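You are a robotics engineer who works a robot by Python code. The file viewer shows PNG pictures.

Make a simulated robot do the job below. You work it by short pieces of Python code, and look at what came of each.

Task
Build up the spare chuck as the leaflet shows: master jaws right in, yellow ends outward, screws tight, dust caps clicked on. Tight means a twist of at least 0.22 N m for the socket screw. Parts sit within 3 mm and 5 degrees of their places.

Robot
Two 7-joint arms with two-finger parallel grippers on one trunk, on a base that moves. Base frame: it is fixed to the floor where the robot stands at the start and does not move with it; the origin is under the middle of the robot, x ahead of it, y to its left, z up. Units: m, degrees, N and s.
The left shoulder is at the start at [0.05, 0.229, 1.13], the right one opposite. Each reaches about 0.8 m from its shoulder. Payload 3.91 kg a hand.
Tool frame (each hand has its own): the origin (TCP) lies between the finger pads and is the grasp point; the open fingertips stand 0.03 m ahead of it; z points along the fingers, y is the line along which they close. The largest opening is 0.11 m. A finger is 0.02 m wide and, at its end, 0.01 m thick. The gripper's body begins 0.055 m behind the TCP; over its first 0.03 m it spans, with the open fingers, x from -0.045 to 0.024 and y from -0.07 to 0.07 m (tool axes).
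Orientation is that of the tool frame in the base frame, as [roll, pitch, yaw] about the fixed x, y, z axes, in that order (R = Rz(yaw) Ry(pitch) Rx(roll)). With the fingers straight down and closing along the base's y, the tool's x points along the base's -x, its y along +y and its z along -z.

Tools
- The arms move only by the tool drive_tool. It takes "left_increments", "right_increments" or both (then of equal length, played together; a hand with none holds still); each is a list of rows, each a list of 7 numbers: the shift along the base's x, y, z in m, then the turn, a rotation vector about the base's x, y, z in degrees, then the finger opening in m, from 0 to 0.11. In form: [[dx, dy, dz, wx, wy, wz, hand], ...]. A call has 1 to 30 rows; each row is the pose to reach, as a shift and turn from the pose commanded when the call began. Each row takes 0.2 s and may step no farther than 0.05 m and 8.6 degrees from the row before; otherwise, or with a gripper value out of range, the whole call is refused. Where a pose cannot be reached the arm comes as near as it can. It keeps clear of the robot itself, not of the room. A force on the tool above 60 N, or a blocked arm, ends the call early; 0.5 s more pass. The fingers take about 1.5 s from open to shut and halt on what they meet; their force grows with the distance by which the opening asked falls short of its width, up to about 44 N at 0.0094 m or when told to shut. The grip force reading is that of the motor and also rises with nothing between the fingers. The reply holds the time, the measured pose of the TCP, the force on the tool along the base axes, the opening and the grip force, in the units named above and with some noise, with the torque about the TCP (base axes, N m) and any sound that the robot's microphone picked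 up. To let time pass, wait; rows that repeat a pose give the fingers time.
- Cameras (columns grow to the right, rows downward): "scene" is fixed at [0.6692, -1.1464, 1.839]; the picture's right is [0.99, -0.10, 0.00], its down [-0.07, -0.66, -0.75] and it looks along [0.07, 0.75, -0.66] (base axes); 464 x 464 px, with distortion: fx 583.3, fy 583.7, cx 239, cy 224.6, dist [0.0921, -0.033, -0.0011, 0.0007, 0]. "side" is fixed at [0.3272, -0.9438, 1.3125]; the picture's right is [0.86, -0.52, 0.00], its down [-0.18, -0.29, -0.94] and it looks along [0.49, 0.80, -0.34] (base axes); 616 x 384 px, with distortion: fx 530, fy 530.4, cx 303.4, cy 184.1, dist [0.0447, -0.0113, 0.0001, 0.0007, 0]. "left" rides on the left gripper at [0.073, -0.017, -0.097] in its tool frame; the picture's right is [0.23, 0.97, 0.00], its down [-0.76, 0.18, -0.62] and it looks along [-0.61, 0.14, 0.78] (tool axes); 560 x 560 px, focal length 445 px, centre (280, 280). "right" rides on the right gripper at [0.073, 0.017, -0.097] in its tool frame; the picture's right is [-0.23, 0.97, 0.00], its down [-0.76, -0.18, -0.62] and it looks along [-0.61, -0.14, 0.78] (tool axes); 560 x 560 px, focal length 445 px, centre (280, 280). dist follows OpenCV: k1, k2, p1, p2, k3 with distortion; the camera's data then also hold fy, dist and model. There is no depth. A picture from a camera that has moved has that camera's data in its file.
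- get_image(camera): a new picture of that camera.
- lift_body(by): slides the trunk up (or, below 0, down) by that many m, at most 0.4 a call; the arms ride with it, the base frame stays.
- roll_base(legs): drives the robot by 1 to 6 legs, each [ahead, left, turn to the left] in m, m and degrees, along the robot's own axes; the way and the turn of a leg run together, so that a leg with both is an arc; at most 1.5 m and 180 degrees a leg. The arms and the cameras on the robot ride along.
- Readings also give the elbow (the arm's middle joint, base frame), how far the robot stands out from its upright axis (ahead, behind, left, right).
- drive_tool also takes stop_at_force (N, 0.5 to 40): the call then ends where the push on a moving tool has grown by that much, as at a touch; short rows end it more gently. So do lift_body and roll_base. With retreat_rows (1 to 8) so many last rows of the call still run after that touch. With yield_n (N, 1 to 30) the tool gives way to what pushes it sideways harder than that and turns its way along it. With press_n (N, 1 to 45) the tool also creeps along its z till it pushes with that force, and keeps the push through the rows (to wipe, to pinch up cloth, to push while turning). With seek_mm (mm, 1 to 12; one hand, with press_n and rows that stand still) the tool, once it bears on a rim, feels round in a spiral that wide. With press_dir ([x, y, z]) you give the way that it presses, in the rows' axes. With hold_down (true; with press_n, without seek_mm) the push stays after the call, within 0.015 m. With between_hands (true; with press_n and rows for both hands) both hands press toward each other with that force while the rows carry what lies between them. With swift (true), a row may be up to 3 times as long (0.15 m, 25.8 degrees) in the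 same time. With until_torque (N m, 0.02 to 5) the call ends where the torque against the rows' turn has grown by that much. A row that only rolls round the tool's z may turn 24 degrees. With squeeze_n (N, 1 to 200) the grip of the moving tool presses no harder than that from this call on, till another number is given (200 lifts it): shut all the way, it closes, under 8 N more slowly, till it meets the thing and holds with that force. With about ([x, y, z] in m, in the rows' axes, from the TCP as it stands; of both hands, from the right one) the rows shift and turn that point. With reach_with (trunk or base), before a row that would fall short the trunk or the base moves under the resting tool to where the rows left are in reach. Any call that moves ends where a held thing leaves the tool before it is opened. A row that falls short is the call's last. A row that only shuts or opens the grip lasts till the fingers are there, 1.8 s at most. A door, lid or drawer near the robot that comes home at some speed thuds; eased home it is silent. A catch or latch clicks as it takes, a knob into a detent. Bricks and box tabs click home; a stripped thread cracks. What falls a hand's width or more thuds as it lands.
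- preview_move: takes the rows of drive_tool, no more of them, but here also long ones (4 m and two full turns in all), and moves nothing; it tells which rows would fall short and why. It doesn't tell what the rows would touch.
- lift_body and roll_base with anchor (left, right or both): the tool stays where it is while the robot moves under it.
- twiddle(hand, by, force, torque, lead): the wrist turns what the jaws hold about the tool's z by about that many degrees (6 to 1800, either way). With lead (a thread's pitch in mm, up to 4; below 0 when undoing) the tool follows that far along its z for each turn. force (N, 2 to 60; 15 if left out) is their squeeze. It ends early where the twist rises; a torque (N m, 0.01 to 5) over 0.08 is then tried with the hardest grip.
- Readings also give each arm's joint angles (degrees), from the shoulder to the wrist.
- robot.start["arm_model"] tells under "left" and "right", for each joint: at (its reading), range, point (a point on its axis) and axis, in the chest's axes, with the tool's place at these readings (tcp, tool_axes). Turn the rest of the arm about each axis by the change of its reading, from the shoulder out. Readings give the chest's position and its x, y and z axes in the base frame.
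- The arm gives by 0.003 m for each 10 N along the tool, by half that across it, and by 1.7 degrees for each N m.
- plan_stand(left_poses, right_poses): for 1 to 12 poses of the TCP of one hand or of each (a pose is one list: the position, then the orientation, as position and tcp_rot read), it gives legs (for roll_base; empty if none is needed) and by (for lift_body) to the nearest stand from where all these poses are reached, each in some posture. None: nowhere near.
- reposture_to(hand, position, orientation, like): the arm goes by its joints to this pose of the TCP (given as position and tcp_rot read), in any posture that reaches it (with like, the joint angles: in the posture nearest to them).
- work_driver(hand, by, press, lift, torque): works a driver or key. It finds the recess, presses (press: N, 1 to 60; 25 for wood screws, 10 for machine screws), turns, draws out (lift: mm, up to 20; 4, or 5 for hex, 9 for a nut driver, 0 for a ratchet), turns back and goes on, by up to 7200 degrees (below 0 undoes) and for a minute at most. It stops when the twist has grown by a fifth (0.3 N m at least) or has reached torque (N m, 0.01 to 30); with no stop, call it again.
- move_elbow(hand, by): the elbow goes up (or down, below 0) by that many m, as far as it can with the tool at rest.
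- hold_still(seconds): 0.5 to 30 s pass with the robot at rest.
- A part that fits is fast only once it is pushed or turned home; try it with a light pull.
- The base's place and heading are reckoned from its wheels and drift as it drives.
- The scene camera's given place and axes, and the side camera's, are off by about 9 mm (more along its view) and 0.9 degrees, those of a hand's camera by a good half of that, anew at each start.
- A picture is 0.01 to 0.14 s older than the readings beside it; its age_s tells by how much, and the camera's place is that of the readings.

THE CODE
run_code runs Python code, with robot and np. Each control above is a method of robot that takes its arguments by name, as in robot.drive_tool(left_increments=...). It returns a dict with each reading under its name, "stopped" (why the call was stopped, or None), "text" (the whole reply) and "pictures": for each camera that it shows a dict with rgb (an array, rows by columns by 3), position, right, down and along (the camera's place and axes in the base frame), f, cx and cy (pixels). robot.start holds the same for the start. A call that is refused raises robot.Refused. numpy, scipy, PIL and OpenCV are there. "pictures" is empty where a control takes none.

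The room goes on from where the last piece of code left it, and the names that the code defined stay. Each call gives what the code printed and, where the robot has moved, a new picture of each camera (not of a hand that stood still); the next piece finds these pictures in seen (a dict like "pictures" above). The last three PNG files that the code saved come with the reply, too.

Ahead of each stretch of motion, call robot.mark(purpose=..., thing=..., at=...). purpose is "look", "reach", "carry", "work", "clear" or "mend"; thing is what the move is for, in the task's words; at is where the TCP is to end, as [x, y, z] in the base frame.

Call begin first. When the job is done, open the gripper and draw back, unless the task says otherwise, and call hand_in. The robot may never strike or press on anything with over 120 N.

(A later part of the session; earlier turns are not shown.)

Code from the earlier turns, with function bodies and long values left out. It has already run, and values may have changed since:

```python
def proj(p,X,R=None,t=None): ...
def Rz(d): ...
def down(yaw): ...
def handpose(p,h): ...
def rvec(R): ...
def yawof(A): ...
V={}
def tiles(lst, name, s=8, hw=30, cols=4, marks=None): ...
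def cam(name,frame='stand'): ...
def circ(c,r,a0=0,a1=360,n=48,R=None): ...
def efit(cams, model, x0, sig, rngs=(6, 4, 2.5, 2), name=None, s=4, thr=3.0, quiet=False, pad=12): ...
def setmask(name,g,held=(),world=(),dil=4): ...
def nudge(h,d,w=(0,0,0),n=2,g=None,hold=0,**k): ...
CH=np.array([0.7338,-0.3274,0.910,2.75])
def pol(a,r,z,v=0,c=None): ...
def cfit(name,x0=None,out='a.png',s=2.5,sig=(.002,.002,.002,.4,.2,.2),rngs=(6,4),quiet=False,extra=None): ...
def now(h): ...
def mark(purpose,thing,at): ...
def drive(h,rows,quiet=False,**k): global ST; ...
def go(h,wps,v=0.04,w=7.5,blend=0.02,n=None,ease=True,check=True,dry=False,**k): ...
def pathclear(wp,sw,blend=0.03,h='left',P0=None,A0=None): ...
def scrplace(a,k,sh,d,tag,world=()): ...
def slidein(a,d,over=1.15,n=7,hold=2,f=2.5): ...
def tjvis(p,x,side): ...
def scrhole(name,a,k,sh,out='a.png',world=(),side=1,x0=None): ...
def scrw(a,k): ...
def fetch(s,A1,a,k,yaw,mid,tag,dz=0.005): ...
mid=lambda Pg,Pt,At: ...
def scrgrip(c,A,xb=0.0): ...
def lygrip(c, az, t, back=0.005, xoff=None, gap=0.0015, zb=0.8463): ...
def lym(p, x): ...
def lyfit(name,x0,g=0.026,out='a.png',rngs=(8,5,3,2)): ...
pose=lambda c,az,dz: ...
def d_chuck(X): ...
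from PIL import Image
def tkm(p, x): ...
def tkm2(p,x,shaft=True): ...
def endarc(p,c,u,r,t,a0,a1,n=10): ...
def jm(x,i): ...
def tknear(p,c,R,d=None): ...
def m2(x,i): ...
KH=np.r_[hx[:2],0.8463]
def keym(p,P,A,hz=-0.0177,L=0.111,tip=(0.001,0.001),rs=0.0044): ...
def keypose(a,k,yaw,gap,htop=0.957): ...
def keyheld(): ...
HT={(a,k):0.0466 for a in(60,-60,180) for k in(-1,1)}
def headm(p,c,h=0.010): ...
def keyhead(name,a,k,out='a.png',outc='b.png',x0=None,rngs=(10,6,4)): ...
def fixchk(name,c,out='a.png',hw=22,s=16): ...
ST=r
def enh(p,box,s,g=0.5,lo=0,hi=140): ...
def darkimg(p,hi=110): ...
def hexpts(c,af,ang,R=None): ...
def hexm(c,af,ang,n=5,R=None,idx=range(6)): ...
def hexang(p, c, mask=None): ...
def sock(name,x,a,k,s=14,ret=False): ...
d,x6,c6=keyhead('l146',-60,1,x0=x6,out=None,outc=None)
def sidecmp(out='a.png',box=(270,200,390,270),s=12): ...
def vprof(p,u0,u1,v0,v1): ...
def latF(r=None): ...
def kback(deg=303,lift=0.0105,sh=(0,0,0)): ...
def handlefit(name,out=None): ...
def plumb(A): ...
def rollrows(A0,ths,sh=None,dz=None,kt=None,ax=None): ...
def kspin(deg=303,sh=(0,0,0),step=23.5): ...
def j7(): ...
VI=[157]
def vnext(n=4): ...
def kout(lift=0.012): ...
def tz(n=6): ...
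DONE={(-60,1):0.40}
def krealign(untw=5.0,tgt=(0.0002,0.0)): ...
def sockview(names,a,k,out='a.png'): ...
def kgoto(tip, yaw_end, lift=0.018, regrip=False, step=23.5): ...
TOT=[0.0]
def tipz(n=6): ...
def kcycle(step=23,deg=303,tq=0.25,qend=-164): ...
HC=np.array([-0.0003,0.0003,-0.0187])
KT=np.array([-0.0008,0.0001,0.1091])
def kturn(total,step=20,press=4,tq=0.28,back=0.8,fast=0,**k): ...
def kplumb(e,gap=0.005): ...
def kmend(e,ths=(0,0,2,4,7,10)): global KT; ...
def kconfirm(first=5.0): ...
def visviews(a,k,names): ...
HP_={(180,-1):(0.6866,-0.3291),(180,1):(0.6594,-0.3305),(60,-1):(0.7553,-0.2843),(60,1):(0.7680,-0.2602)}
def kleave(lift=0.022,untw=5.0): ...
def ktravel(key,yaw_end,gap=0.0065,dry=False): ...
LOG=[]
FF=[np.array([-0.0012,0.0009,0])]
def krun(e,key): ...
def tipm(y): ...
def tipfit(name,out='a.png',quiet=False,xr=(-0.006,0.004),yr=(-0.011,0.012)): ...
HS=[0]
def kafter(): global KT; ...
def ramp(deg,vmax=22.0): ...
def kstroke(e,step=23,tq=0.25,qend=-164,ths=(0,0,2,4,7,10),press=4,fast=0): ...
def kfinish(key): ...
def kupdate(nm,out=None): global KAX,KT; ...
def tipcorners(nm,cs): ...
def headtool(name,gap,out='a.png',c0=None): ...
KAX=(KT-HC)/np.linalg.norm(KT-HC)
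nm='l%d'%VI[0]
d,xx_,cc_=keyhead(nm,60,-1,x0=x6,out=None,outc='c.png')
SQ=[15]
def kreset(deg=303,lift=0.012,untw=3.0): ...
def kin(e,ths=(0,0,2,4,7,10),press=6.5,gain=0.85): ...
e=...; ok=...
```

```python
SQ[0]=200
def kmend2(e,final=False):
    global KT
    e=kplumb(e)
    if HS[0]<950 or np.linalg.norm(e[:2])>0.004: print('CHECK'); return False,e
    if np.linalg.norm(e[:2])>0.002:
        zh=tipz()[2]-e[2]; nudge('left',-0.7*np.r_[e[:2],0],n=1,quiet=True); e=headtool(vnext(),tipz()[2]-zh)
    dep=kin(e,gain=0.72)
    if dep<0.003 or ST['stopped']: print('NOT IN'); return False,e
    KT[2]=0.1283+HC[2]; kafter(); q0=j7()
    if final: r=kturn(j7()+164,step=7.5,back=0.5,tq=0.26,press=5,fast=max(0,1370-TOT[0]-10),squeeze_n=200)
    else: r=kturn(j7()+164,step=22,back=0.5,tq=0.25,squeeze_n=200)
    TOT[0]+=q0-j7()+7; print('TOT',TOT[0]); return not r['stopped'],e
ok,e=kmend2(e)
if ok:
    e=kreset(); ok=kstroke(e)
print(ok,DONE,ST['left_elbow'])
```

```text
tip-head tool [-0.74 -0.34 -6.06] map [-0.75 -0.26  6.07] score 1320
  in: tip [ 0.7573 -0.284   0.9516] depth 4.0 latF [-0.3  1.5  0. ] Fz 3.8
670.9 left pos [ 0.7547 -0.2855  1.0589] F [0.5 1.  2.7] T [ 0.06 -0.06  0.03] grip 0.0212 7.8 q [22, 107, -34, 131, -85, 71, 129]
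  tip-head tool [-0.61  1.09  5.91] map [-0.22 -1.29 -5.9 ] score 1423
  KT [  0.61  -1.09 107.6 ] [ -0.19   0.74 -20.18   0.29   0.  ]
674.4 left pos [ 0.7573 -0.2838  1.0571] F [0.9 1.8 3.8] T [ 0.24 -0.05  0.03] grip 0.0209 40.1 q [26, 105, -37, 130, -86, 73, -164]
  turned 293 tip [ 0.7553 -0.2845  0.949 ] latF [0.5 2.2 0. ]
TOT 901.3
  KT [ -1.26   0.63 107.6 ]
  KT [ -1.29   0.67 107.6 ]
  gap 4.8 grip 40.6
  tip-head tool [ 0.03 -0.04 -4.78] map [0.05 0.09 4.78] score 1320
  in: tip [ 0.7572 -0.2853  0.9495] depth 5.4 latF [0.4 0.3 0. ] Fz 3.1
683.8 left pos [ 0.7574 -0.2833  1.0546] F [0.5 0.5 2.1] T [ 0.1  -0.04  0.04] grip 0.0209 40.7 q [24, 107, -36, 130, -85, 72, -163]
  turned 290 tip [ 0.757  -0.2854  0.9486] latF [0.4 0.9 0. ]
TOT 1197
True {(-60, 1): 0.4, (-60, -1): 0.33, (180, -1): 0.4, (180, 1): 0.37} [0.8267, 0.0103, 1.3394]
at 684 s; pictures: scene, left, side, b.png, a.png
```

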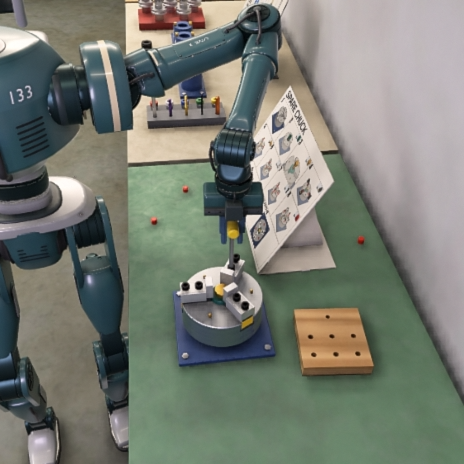

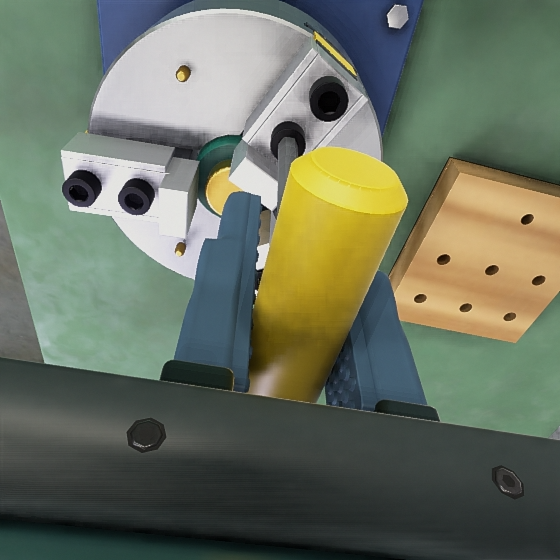

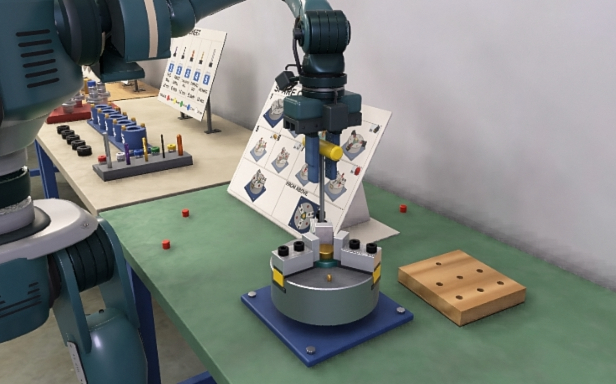

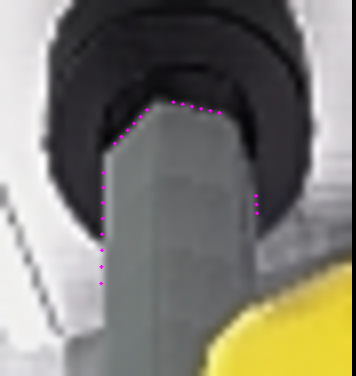

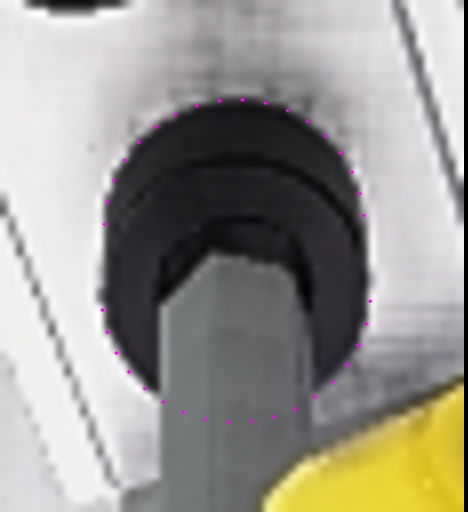

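```python
ok,e=kfinish((60,-1)); print(ok,DONE,ST['left_elbow'])
```

```text
KT [ -1.54   0.96 107.6 ]
  KT [ -1.56   1.   107.6 ]
  gap 5.2 grip 40.8
  tip-head tool [-1.39 -0.82 -5.21] map [-1.57  0.    5.22] score 1200
  in: tip [ 0.7548 -0.2857  0.9485] depth 6.0 latF [-1.3  0.1  0. ] Fz 2.3
STOP: stopped in row 21 (left hand): the torque grew by the amount asked; the commanded pose is now the measured one
694.6 left pos [ 0.7558 -0.2847  1.055 ] F [ 0.3 -0.   0.1] T [-0.01  0.    0.04] grip 0.0209 41.0 q [21, 108, -34, 130, -83, 70, -113]
  turned 241 tip [ 0.7567 -0.285   0.9473] latF [-0.  -0.1  0. ]
TOT 1445
  twist 0.23 at 4.7
  twist 0.48 at 6.3
[]
True {(-60, 1): 0.4, (-60, -1): 0.33, (180, -1): 0.4, (180, 1): 0.37, (60, -1): 0.48} [0.8258, 0.0068, 1.3401]
at 696 s; pictures: scene, left, side, b.png, a.png
```

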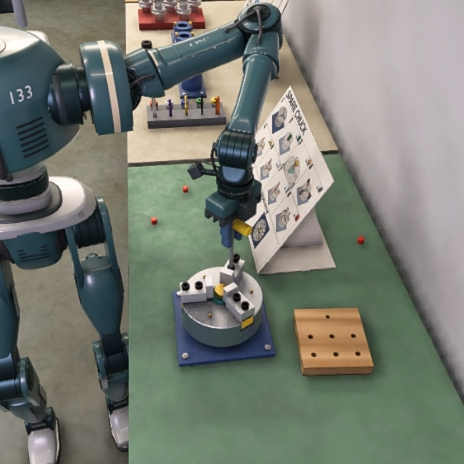

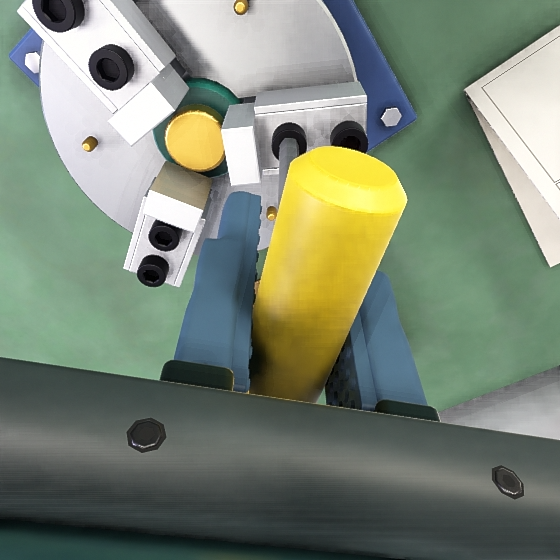

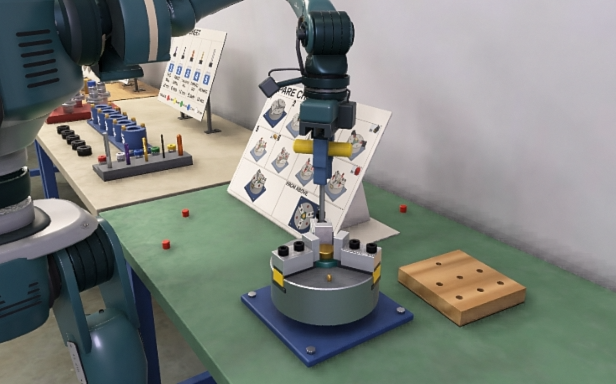

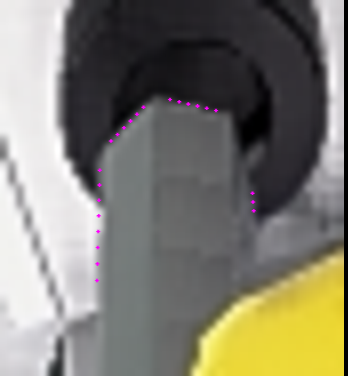

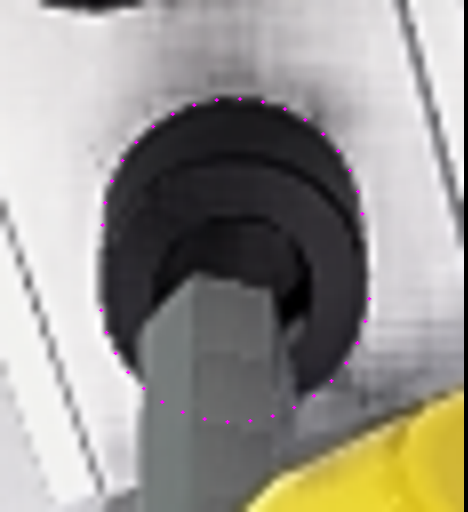

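```python
HP_[(60,1)]=(0.7690,-0.2612)
mark('reach','socket screw',np.r_[HP_[(60,1)],1.073])
nm=kleave(lift=0.020,untw=6); print(tipz())
e=ktravel((60,1),233); print(ST['left_elbow'])
nm='l%d'%VI[0]; d,xx_,cc_=keyhead(nm,60,1,x0=x6,out=None,outc='c.png')
```

```text
KT [ -1.82   1.61 107.6 ]
[ 0.7557 -0.2866  0.9683]
  dyaw 275.3 rows 12 tiltcorr [-1.26  0.13 -0.01]
700.0 left pos [ 0.7698 -0.2572  1.0696] F [-0.2 -0.1 -1.5] T [0. 0. 0.] grip 0.0209 40.9 q [2, 136, -33, 132, -64, 43, 146]
  KT [ -1.92   1.62 107.6 ]
  gap 2.9
  tip-head tool [ 1.91 -0.61 -2.89] map [0.67 1.89 2.89] score 1274
[0.7598, -0.034, 1.4731]
efit [0.73468, -0.3277, 0.90994, 3.00907, 0.00774, -0.05122] sd [9e-05, 0.0001, 0.00038, 0.11294, 0.06843, 0.06179] n 106 med 0.12 in1 0.94
efit [0.76884, -0.26214, 0.95654] sd [0.0001, 0.00012, 0.0] n 21 med 0.06 in1 1.00
head r,v [73.93 -0.68 46.6 ] | tip-head map [0.86 2.28 4.15] tool [ 2.33 -0.7  -4.15] key lean [ 0.24 -0.68]
at 700 s; pictures: scene, left, side, b.png, a.png, c.png
```

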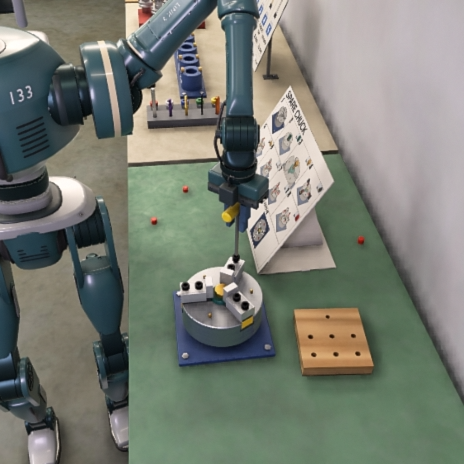

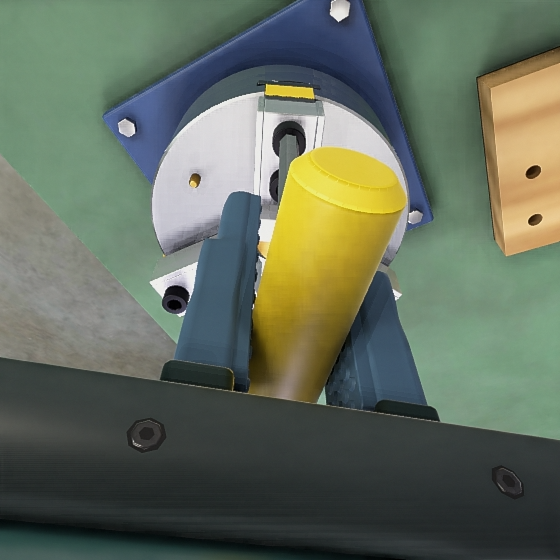

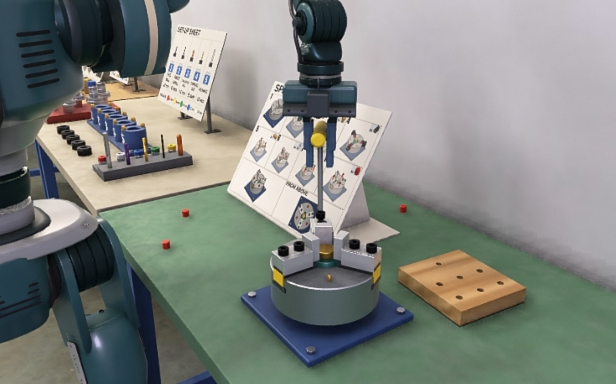

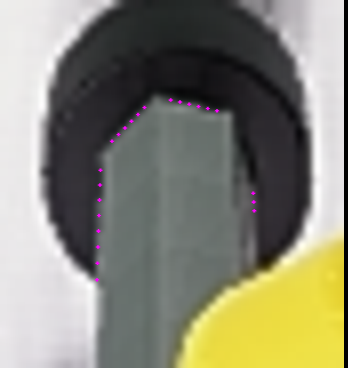

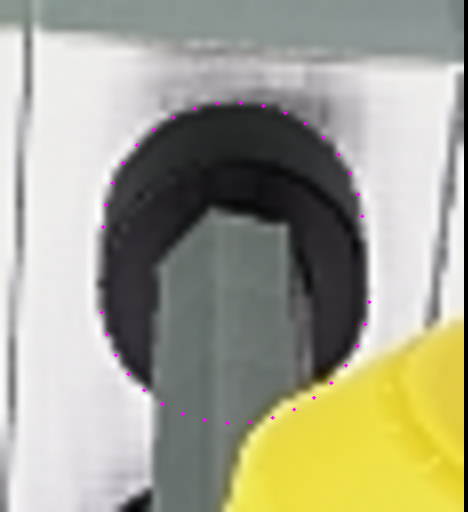

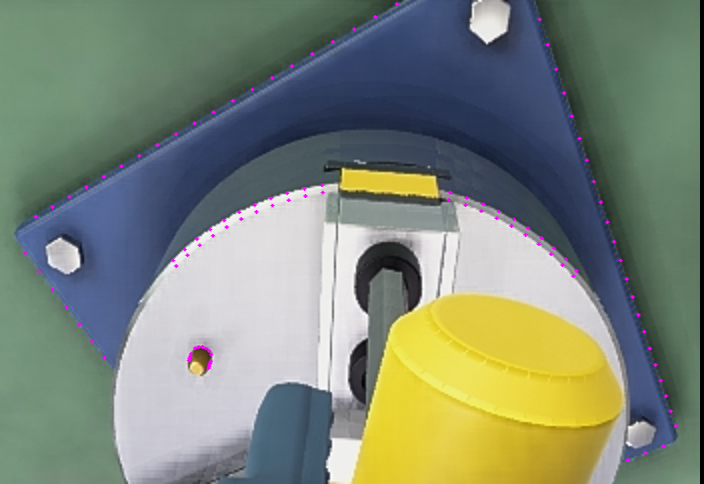

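```python
ZH=tipz()[2]-d[2]
nudge('left',-0.65*np.r_[d[:2],0],n=1,quiet=True); e=headtool(vnext(),tipz()[2]-ZH)
mark('work','socket screw',now('left')[0]-[0,0,0.016])
ok=kstroke(e,ths=(0,0,3,6,9,12,15,18)); TOT[0]-=5
if ok: e=kreset()
print(ST['left_joint angles'])
```

```text
tip-head tool [ 1.09  0.16 -5.41] map [0.78 0.77 5.41] score 1354
  in: tip [ 0.7676 -0.2596  0.9528] depth 3.7 latF [-0.1  0.7  0. ] Fz 5.2
706.1 left pos [ 0.7671 -0.2599  1.0596] F [0.3 2.  3.2] T [ 0.08 -0.04  0.02] grip 0.0209 40.9 q [27, 114, -42, 132, -82, 67, -156]
  turned 288 tip [ 0.77   -0.2619  0.9528] latF [0.4 0.7 0. ]
TOT 300
  KT [ -1.98   1.31 107.6 ]
  KT [ -2.05   1.34 107.6 ]
  gap 4.0 grip 40.3
  tip-head tool [-0.78  0.13 -4.02] map [-0.48 -0.62  4.02] score 1380
[4.3, 133.4, -32.6, 131.7, -65.4, 45.7, 137.0]
at 711 s; pictures: scene, left, side, b.png, a.png
```

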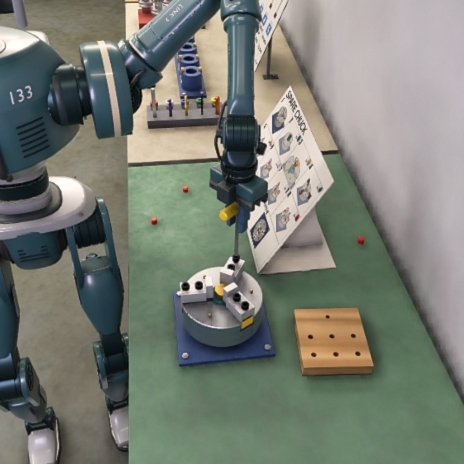

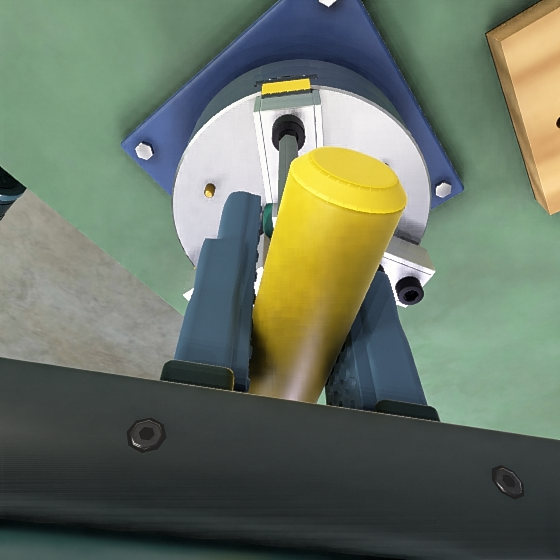

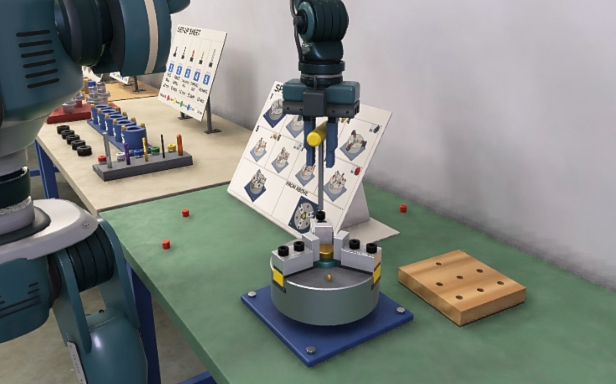

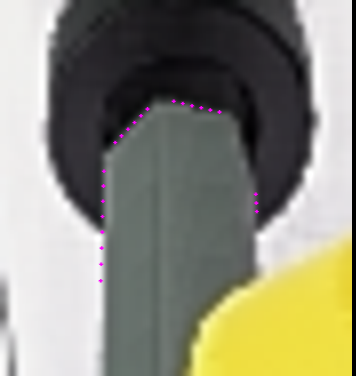

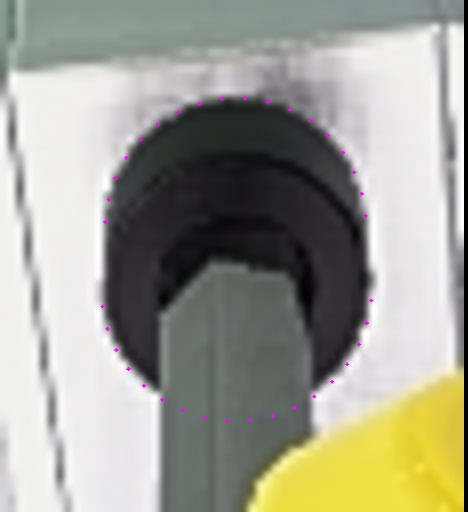

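```python
def yawavg(): 
    a=np.radians([yawof(now('left')[1]) for _ in range(3)]); return np.degrees(np.arctan2(np.sin(a).mean(),np.cos(a).mean()))
def kstroke(e,step=23,tq=0.25,ths=(0,0,2,4,7,10),press=4,fast=0):
    if np.linalg.norm(e[:2])>0.002 or np.linalg.norm(KT[:2])>0.0042 or HS[0]<1000: print('CHECK'); return False
    y0=yawavg(); dep=kin(e,ths,gain=0.75)
    if ST['stopped']: print('STOPPED in kin'); return False
    if dep<0.002: print('NOT IN'); return False
    r=kturn(293,step=step,back=0.5,tq=tq,press=press,fast=fast); TOT[0]+=(y0-yawavg())%360-3; print('TOT %.0f'%TOT[0])
    return not r['stopped']
TOT[0]=302
ok=kstroke(e)
while ok and TOT[0]<1080:
    e=kreset(); ok=kstroke(e)
print(ok,ST['left_joint angles'])
```

```text
in: tip [ 0.7694 -0.2605  0.9537] depth 5.0 latF [-0.  -0.9  0. ] Fz 0.5
715.7 left pos [ 0.7682 -0.2602  1.0585] F [0.5 0.6 2.9] T [ 0.02 -0.03  0.03] grip 0.0209 40.7 q [26, 114, -42, 132, -82, 66, -157]
  turned 286 tip [ 0.7694 -0.2617  0.9499] latF [0.3 0.2 0. ]
TOT 602
  KT [ -2.02   1.38 107.6 ]
  KT [ -2.09   1.4  107.6 ]
  gap 6.1 grip 40.4
  tip-head tool [-0.75 -0.16 -6.15] map [-0.72 -0.39  6.15] score 1287
  in: tip [ 0.7685 -0.2618  0.9496] depth 6.2 latF [-0.2  0.6  0. ] Fz 3.4
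725.0 left pos [ 0.7679 -0.2605  1.0564] F [1.7 0.8 3.5] T [ 0.16 -0.14 -0.01] grip 0.0209 40.3 q [26, 113, -41, 132, -82, 67, -156]
  turned 286 tip [ 0.7716 -0.261   0.9506] latF [1.2 1.5 0. ]
TOT 903
  KT [ -2.76   0.72 107.6 ]
  KT [ -2.85   0.69 107.6 ]
  gap 5.0 grip 40.9
  tip-head tool [-0.63  0.68 -5.01] map [-0.02 -0.94  5.  ] score 1320
  in: tip [ 0.7677 -0.261   0.9507] depth 5.8 latF [-1.4 -0.1  0. ] Fz 1.8
734.4 left pos [ 0.7685 -0.2592  1.056 ] F [0.7 0.9 3.3] T [ 0.11 -0.1   0.02] grip 0.0209 40.5 q [25, 113, -41, 132, -82, 67, -156]
  turned 285 tip [ 0.7699 -0.2614  0.9484] latF [1. 1. 0.]
TOT 1203
True [25.3, 113.4, -41.3, 131.5, -82.3, 66.9, -156.3]
at 734 s; pictures: scene, left, side, b.png, a.png
```

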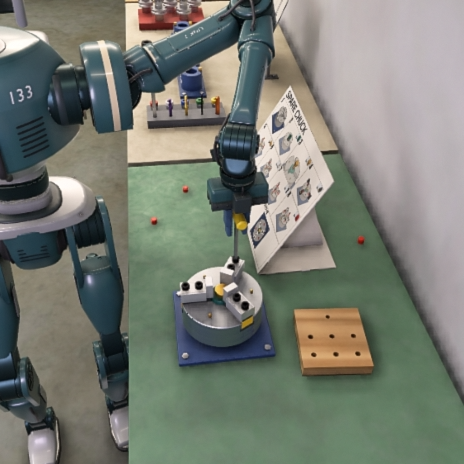

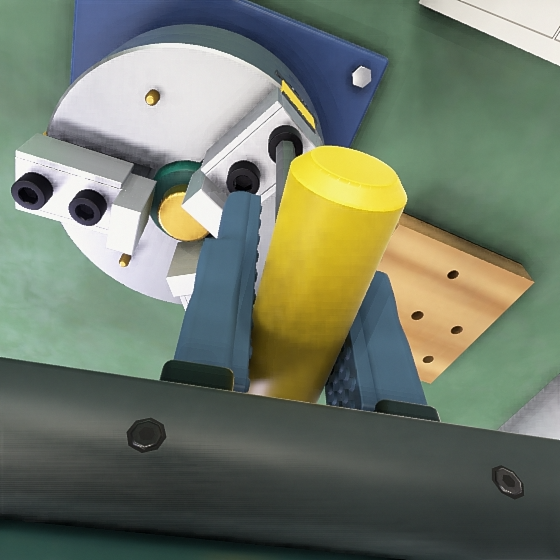

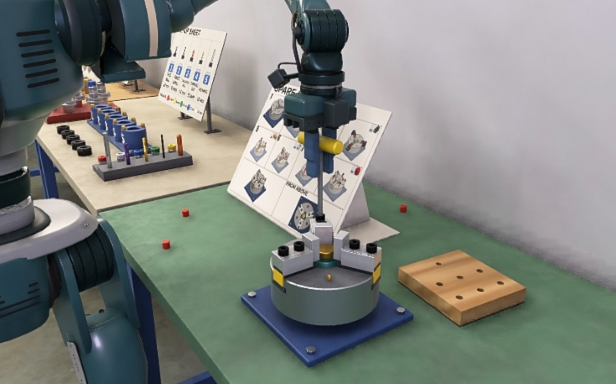

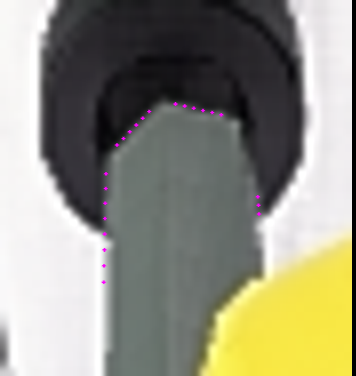

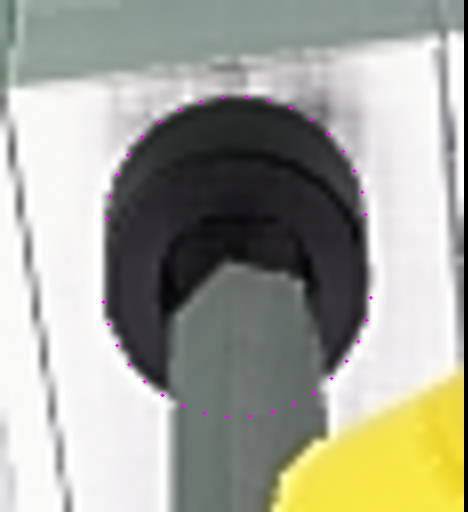

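```python
ok,e=kfinish((60,1)); print(ok,DONE,ST['left_elbow'])
```

```text
KT [ -3.43   0.21 107.6 ]
  KT [ -3.47   0.23 107.6 ]
  gap 4.4 grip 41.2
  tip-head tool [-1.26 -0.68 -4.35] map [-1.37 -0.42  4.35] score 1320
  in: tip [ 0.7685 -0.2619  0.9496] depth 4.7 latF [ 0.2 -0.6  0. ] Fz 0.8
STOP: stopped in row 21 (left hand): the torque grew by the amount asked; the commanded pose is now the measured one
745.3 left pos [ 0.7657 -0.2623  1.0547] F [-0.  -0.1  0.1] T [-0.02 -0.03  0.02] grip 0.0209 40.5 q [21, 114, -38, 131, -81, 66, -98]
  turned 227 tip [ 0.7709 -0.2604  0.9467] latF [ 0.3 -0.2  0. ]
TOT 1446
  twist 0.14 at 4.8
  twist 0.44 at 6.8
[]
True {(-60, 1): 0.4, (-60, -1): 0.33, (180, -1): 0.4, (180, 1): 0.37, (60, -1): 0.48, (60, 1): 0.44} [0.8121, 0.0173, 1.373]
at 746 s; pictures: scene, left, side, b.png, a.png
```

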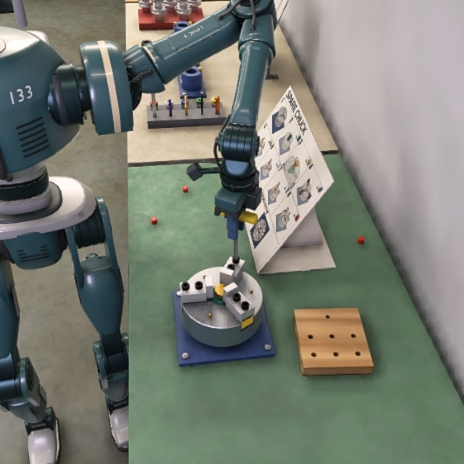

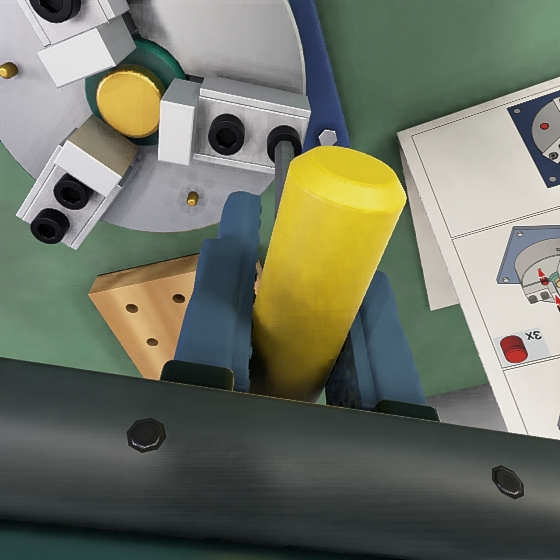

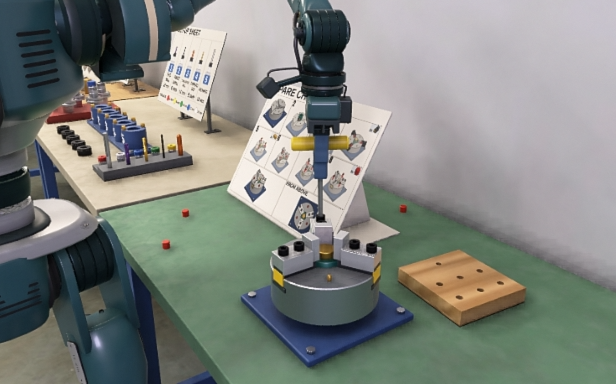

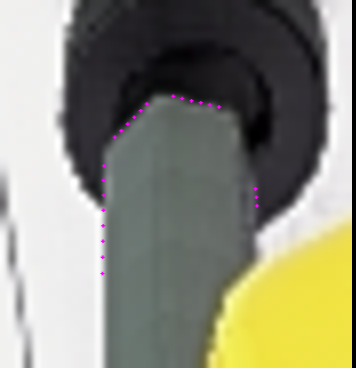

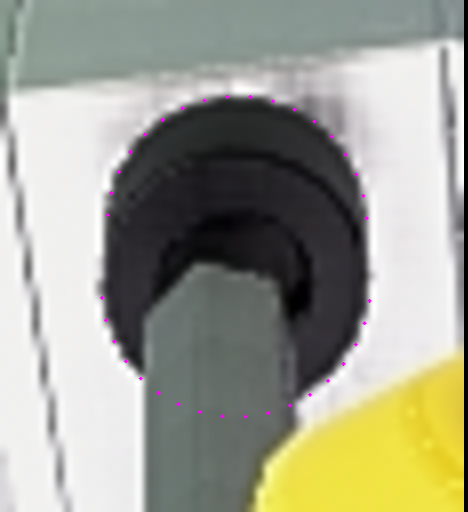

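```python
mark('carry','T-handle hex key',np.r_[KH[:2],0.94])
nm=kleave(lift=0.022,untw=6); print(tipz(),yawavg())
A1=plumb(down(-2.5)); Ph=np.r_[KH[:2],0.8463+0.011]-A1@KT
wp=[(np.array([0.85,-0.315,1.078]),down(-8),0.0),(np.array([0.945,-0.345,1.02]),A1,0.0),(Ph,A1,0.0)]
go('left',wp,blend=0.04,dry=True)
pathclear(wp,80)
```

```text
KT [ -3.77  -0.19 107.6 ]
[ 0.7714 -0.2622  0.9695] -24.568714897682185
NOT MOVED: 9 every row is in reach
[ 0.776 -0.268  1.077] [0.208 0.152 0.339] tkey 0.164 0.306 [50, 105, -54, 129, -84, 83, -98]
[ 0.801 -0.284  1.077] [0.205 0.141 0.316] tkey 0.140 0.295 [45, 104, -50, 123, -84, 83, -97]
[ 0.833 -0.304  1.077] [0.201 0.132 0.286] tkey 0.111 0.282 [36, 101, -41, 114, -83, 83, -96]
[ 0.866 -0.32   1.068] [0.193 0.118 0.255] tkey 0.084 0.265 [24, 99, -31, 106, -84, 82, -97]
[ 0.897 -0.33   1.049] [0.171 0.101 0.224] tkey 0.055 0.241 [7, 96, -15, 98, -85, 81, -101]
[ 0.929 -0.34   1.029] [0.149 0.095 0.193] tkey 0.035 0.221 [-39, 94, 29, 88, -85, 80, -105]
[ 0.951 -0.345  1.001] [0.125 0.098 0.172] tkey 0.016 0.193 [93, 85, -105, 81, -87, 78, -109]
[ 0.96  -0.347  0.974] [0.106 0.096 0.163] tkey 0.009 0.165 [70, 83, -84, 76, -88, 76, -111]
[ 0.963 -0.347  0.965] [0.099 0.095 0.16 ] tkey 0.011 0.156 [65, 82, -80, 75, -88, 75, -112]
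at 748 s; pictures: scene, left, side, b.png
```

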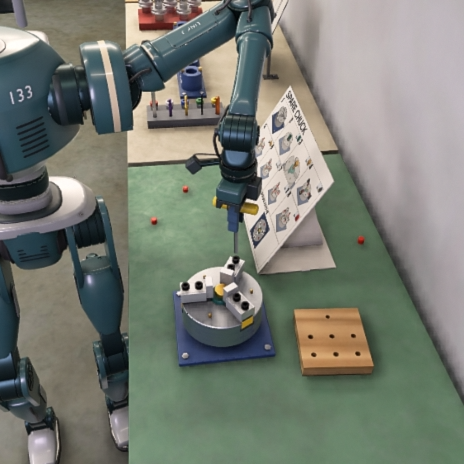

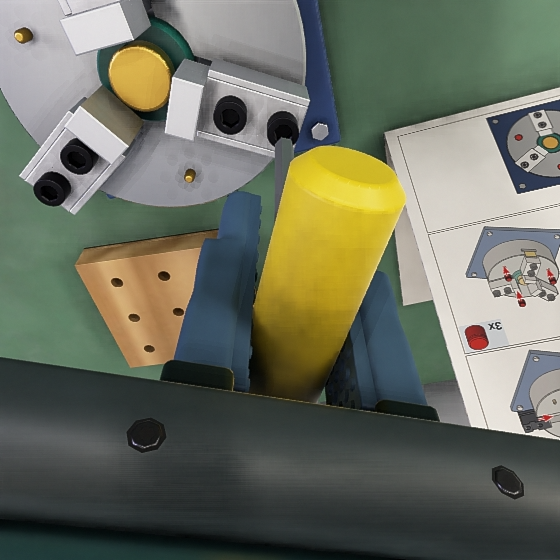

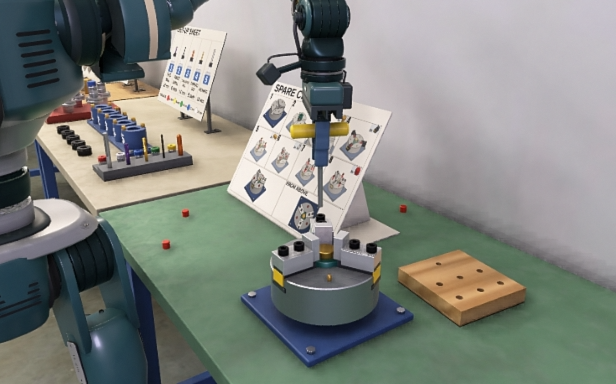

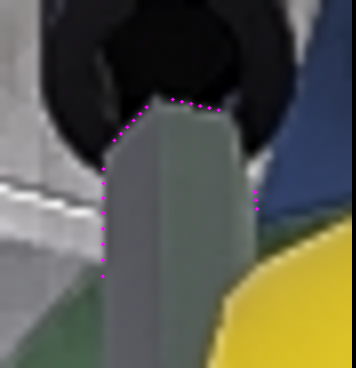

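```python
for kk in HT: HT[kk]=0.0412
def jawr(name,held=True,g=0.021,out=None):
    setmask(name,g,keyheld() if held else (),[scrw(*q) for q in HT],dil=3)
    x=cfit(name,CH,out=out,s=2,rngs=(10,6,4),sig=(.004,.004,.002,.5,.1,.1),quiet=True)
    setmask(name,g,keyheld() if held else (),dil=3); p=cam(name); res={}
    for a in(60,-60,180):
        for k in(-1,1):
            c0=pol(a,0.0605+k*0.0135,x[2]+0.0412,c=x); uv=proj(p,np.vstack(headm(p,c0)))
            if (uv<3).any() or (uv>556).any() or p['mask'][uv[:,1].astype(int),uv[:,0].astype(int)].mean()>0.25: continue
            c=efit([p],lambda y,i:headm(p,y),c0,[.002,.002,0],rngs=(5,3,2),quiet=True)
            v=Rz(x[3]+a).T@(c-x[:3])*1000; res[(a,k)]=(round(v[0]-k*13.5,1),round(v[1],1))
    print(name,np.round(x[:4],4),res); return x
for i in range(VI[0]-8,VI[0]+1): jawr('l%d'%i)
```

```text
l227 [ 0.7362 -0.3266  0.9116  2.7293] {(60, -1): (np.float64(60.7), np.float64(0.2)), (180, -1): (np.float64(61.4), np.float64(0.1)), (180, 1): (np.float64(61.4), np.float64(-0.3))}
l228 [ 0.7351 -0.3264  0.9103  3.3162] {}
l229 [ 0.7364 -0.3278  0.9114  2.6685] {(60, -1): (np.float64(60.6), np.float64(0.1)), (180, -1): (np.float64(61.4), np.float64(0.2)), (180, 1): (np.float64(61.5), np.float64(-0.2))}
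l230 [ 0.7347 -0.3275  0.9118  2.8388] {}
l231 [ 0.7354 -0.3279  0.9117  2.8223] {(60, -1): (np.float64(60.8), np.float64(0.3)), (180, -1): (np.float64(61.3), np.float64(0.1)), (180, 1): (np.float64(61.4), np.float64(-0.2))}
l232 [ 0.7345 -0.3272  0.9116  2.8505] {}
l233 [ 0.7354 -0.3274  0.9118  2.7337] {(60, -1): (np.float64(60.7), np.float64(0.4)), (180, -1): (np.float64(61.4), np.float64(0.2)), (180, 1): (np.float64(61.5), np.float64(-0.3))}
l234 [ 0.7348 -0.3279  0.9098  3.2462] {}
l235 [ 0.7375 -0.3284  0.9121  2.6413] {(60, -1): (np.float64(60.6), np.float64(0.3)), (-60, -1): (np.float64(61.3), np.float64(0.0)), (-60, 1): (np.float64(61.6), np.float64(-0.3))}
at 748 s; pictures: none, as the robot has not moved
```

```python
r=go('left',wp,blend=0.04,v=0.035)
nm=vnext(6); kupdate(nm,'b.png'); print(ST['left_elbow'])
Image.fromarray(V[nm]['rgb']).crop((200,60,420,280)).resize((880,880),Image.BICUBIC).save('a.png')
```

```text
750.1 left pos [ 0.9604 -0.3472  0.9656] F [-0.6 -0.6 -1. ] T [0.   0.01 0.  ] grip 0.0204 40.5 q [20, 73, -19, 75, -104, 88, -113]
  cam-tcp [ 0.962  -0.3471  0.9653] yaw -2.46 z-axis [-0.0197  0.0041 -0.9998]
  KT [ -1.8   -6.95 107.6 ]
[0.834, -0.0545, 1.1774]
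at 750 s; pictures: scene, left, side, b.png, a.png
```

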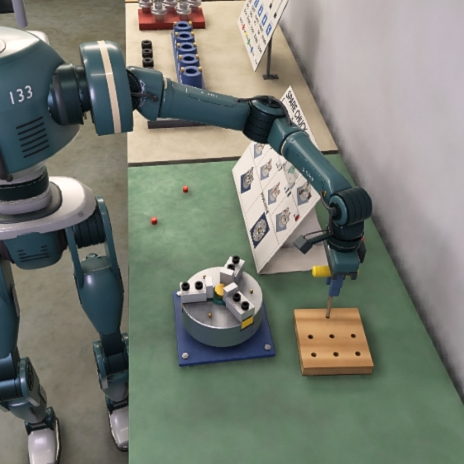

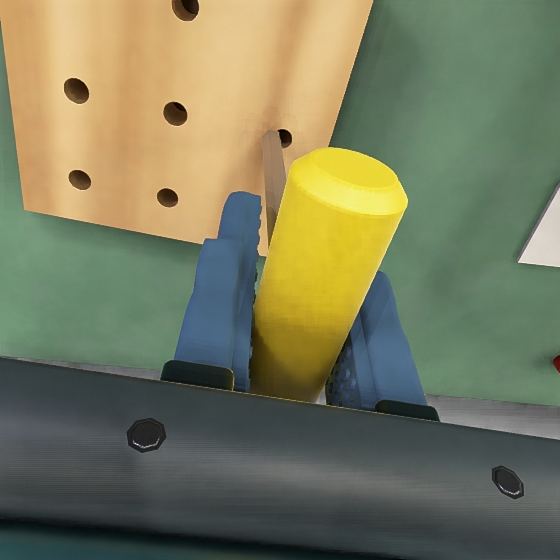

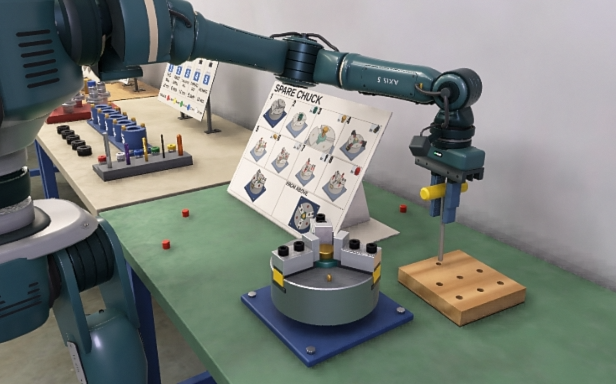

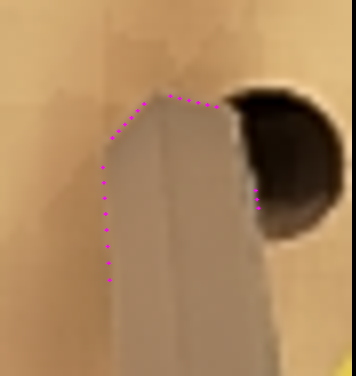

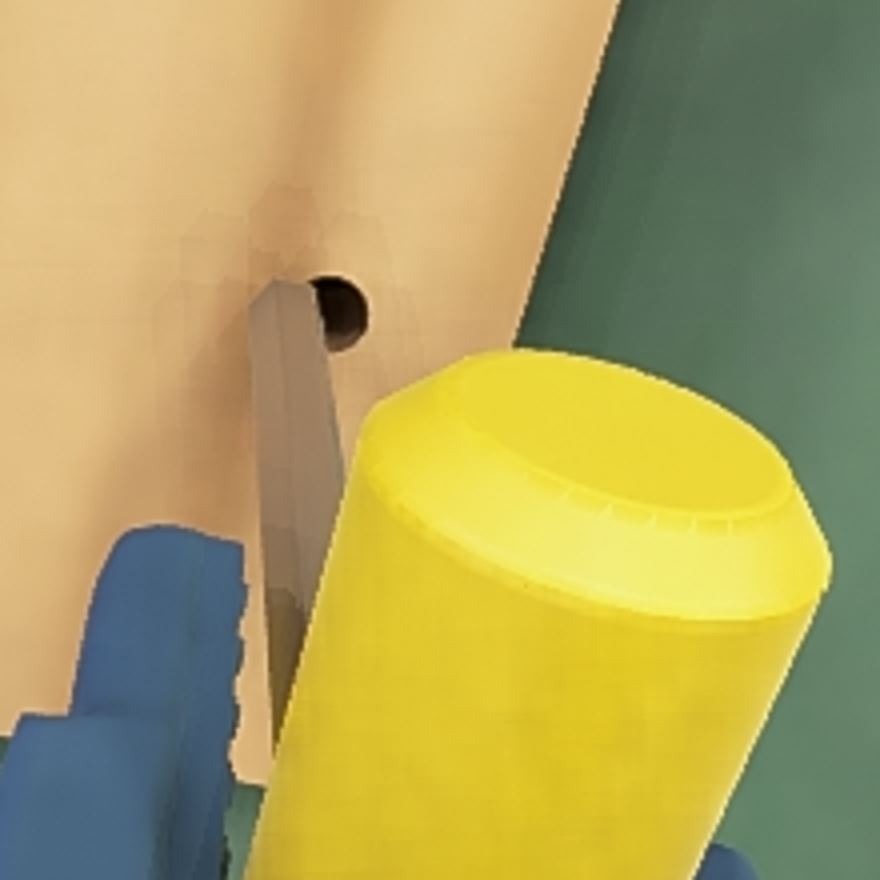

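```python
def holeoff(nm,out='a.png'):
    setmask(nm,0.021,keyheld(),dil=2); p=cam(nm); P,A=handpose(V[nm],'left'); T=P+A@KT
    g=p['rgb'].astype(float).mean(2); best=None
    for dx in np.arange(-0.006,0.0061,0.0005):
        for dy in np.arange(-0.006,0.0061,0.0005):
            c=KH+[dx,dy,0]; a=proj(p,circ(c,0.0041,n=24)).astype(int); b=proj(p,circ(c,0.0059,n=24)).astype(int); ok=~p['mask'][a[:,1],a[:,0]]&~p['mask'][b[:,1],b[:,0]]
            sc=(g[b[:,1],b[:,0]]-g[a[:,1],a[:,0]])[ok].sum()
            if best is None or sc>best[0]: best=(sc,c)
    c=efit([p],lambda x,i:[circ(np.r_[x[:2],0.8463],0.00495,n=30)],best[1][:2],[.001,.001],rngs=(2,1.5),name=out,s=10)
    e=T-np.r_[c,0.8463]; print('tip-hole',(e*1000).round(2),'lean',np.degrees((A@KAX)[:2]).round(2)); return e
HC[0]=-0.0005; kupdate(nm); e=holeoff(nm,'c.png')
P,A=now('left'); ctr=P+A@KT-e; A1=plumb(A); P1=ctr+[0,0,0.005]-A1@KT; w=rvec(A1@A.T); print(P1-P,w)
r=nudge('left',P1-P,w=w,n=3); nm=vnext(6); kupdate(nm,'b.png'); e=holeoff(nm)
```

```text
KT [ -1.8   -6.95 107.6 ]
efit [0.9647, -0.34802] sd [0.00016, 0.00019] n 11 med 0.15 in1 1.00
tip-hole [-3.29 -5.64 11.39] lean [-0.69 -3.02]
[ 0.002  -0.     -0.0062] [ 3.0219 -0.6875 -0.    ]
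750.9 left pos [ 0.9632 -0.3469  0.9589] F [ 0.3 -0.  -0.7] T [ 0.    0.   -0.01] grip 0.0204 40.5 q [23, 71, -22, 73, -108, 91, -113]
  KT [ -1.59  -6.09 107.6 ]
efit [0.96395, -0.34571] sd [0.00015, 0.00018] n 10 med 0.08 in1 1.00
tip-hole [-0.28  0.45  5.01] lean [-0.06  0.37]
at 751 s; pictures: scene, left, side, c.png, b.png, a.png
```

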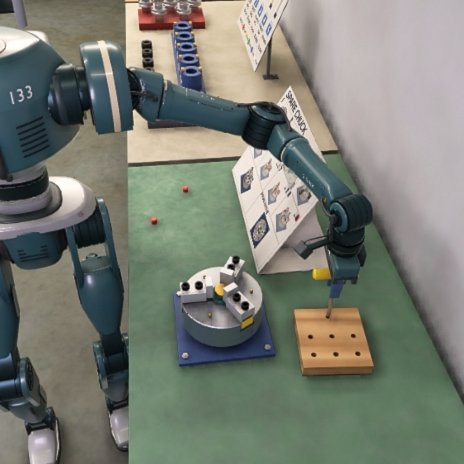

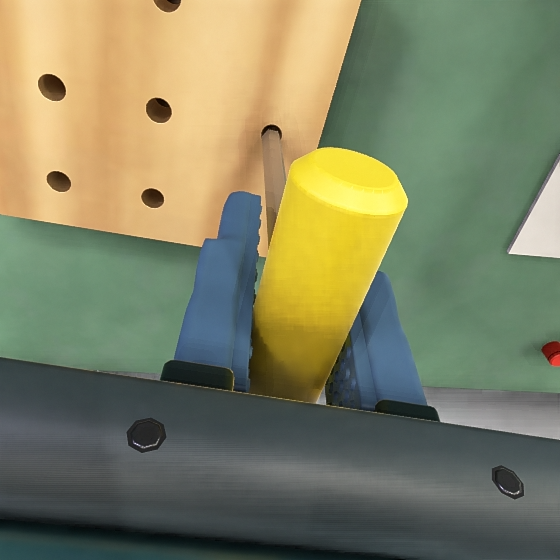

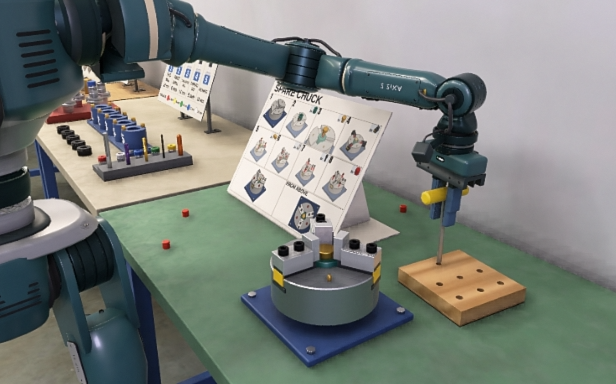

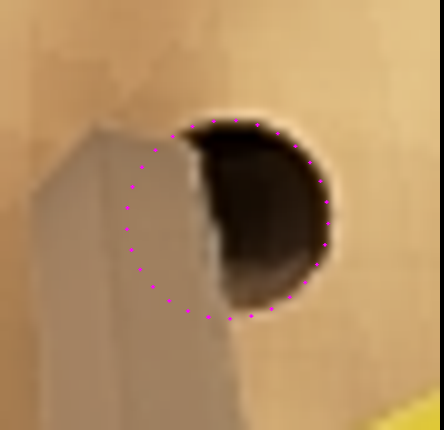

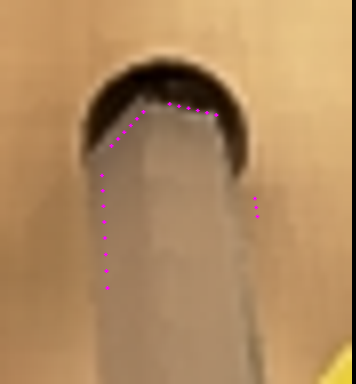

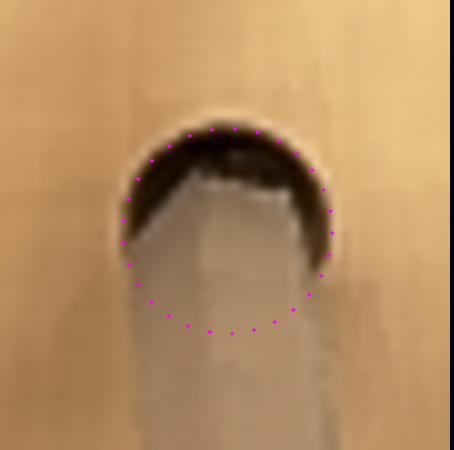

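```python
KT=np.array([-0.0018,-0.00695,0.1076]); z0=tipz()[2]
rows=[[0.0,0.0002,-z,0,0,0,0.0] for z in(0.003,0.006,0.010,0.015,0.020,0.024,0.027,0.029)]
r=drive('left',rows,stop_at_force=4); print(tipz(),z0-tipz()[2])
```

```text
STOP: stopped in row 8 (left hand): the force on the tool changed by as much as was asked; the commanded pose now li
753.2 left pos [ 0.9645 -0.3466  0.9331] F [-0.5  0.9  0.5] T [0.02 0.01 0.04] grip 0.0204 40.2 q [23, 69, -23, 71, -109, 88, -114]
[ 0.9639 -0.3477  0.8241] 0.02713102224419295
at 753 s; pictures: scene, left, side
```

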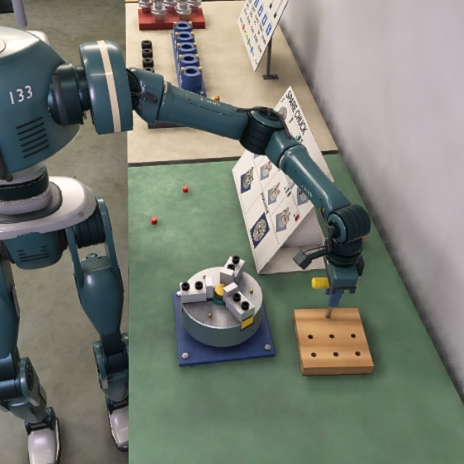

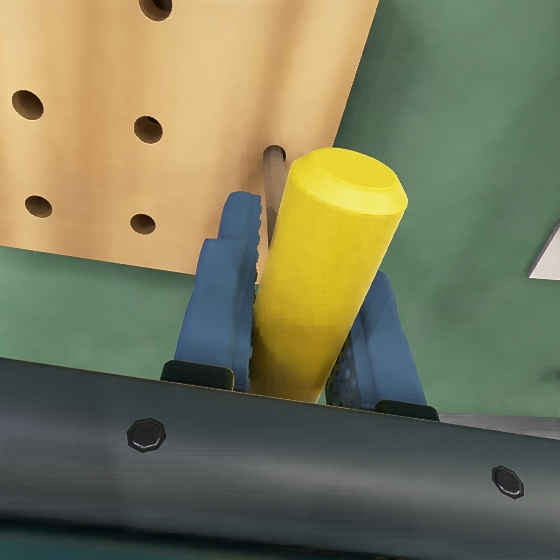

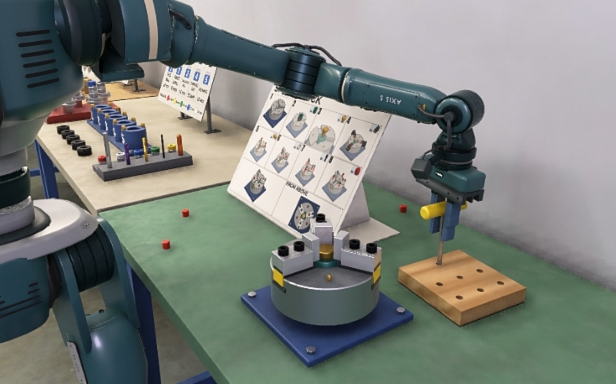

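```python
caps={'c1':np.array([0.667,0.149,0.826]),'c2':np.array([0.582,0.019,0.826]),'c3':np.array([1.102,-0.088,0.826])}
TT=[]
for cn,c in caps.items():
    L=[]
    for n in V:
        try: p=cam(n)
        except Exception: continue
        if (c-p['position'])@p['along']<0.05: continue
        uv=proj(p,c)[0]; H,W=p['rgb'].shape[:2]
        if not(12<uv[0]<W-12 and 12<uv[1]<H-12): continue
        u,v=uv.astype(int); g=p['rgb'][max(0,v-12):v+12,max(0,u-12):u+12].astype(int); red=((g[...,0]>1.6*g[...,1])&(g[...,0]>1.6*g[...,2])&(g[...,0]>60)).sum()
        if red>15: L.append((float(np.linalg.norm(c-p['position'])),n,uv))
    L.sort(key=lambda k:k[0]); print(cn,[(n,round(d,2)) for d,n,uv in L[:14]])
    TT+=[(cam(n),uv,n) for d,n,uv in L[:4]]
tiles(TT,'a.png',s=6,hw=28,cols=4)
```

```text
c1 [('l12', 0.15), ('l55', 0.2), ('l54', 0.26), ('l2', 0.27), ('l0', 0.53), ('l102', 0.57), ('l101', 0.57), ('l99', 0.57), ('l100', 0.57), ('l98', 0.58), ('l96', 0.58), ('l97', 0.58), ('l116', 0.58), ('l115', 0.59)]
c2 [('l47', 0.28), ('l17', 0.48), ('l96', 0.49), ('l16', 0.49), ('l74', 0.57), ('l83', 0.57), ('l82', 0.58), ('l81', 0.59), ('l92', 0.6), ('l91', 0.61), ('l89', 0.61), ('l89b', 0.61), ('l88', 0.61), ('l90', 0.61)]
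c3 [('l72', 0.28), ('l73', 0.29), ('l26', 0.29), ('l27', 0.29), ('l71', 0.3), ('l70', 0.33), ('l93', 0.47), ('l133', 0.5), ('l18', 0.51), ('l116', 0.53), ('l115', 0.54), ('l114', 0.54), ('l113', 0.54), ('l235', 0.56)]
at 753 s; pictures: a.png
```

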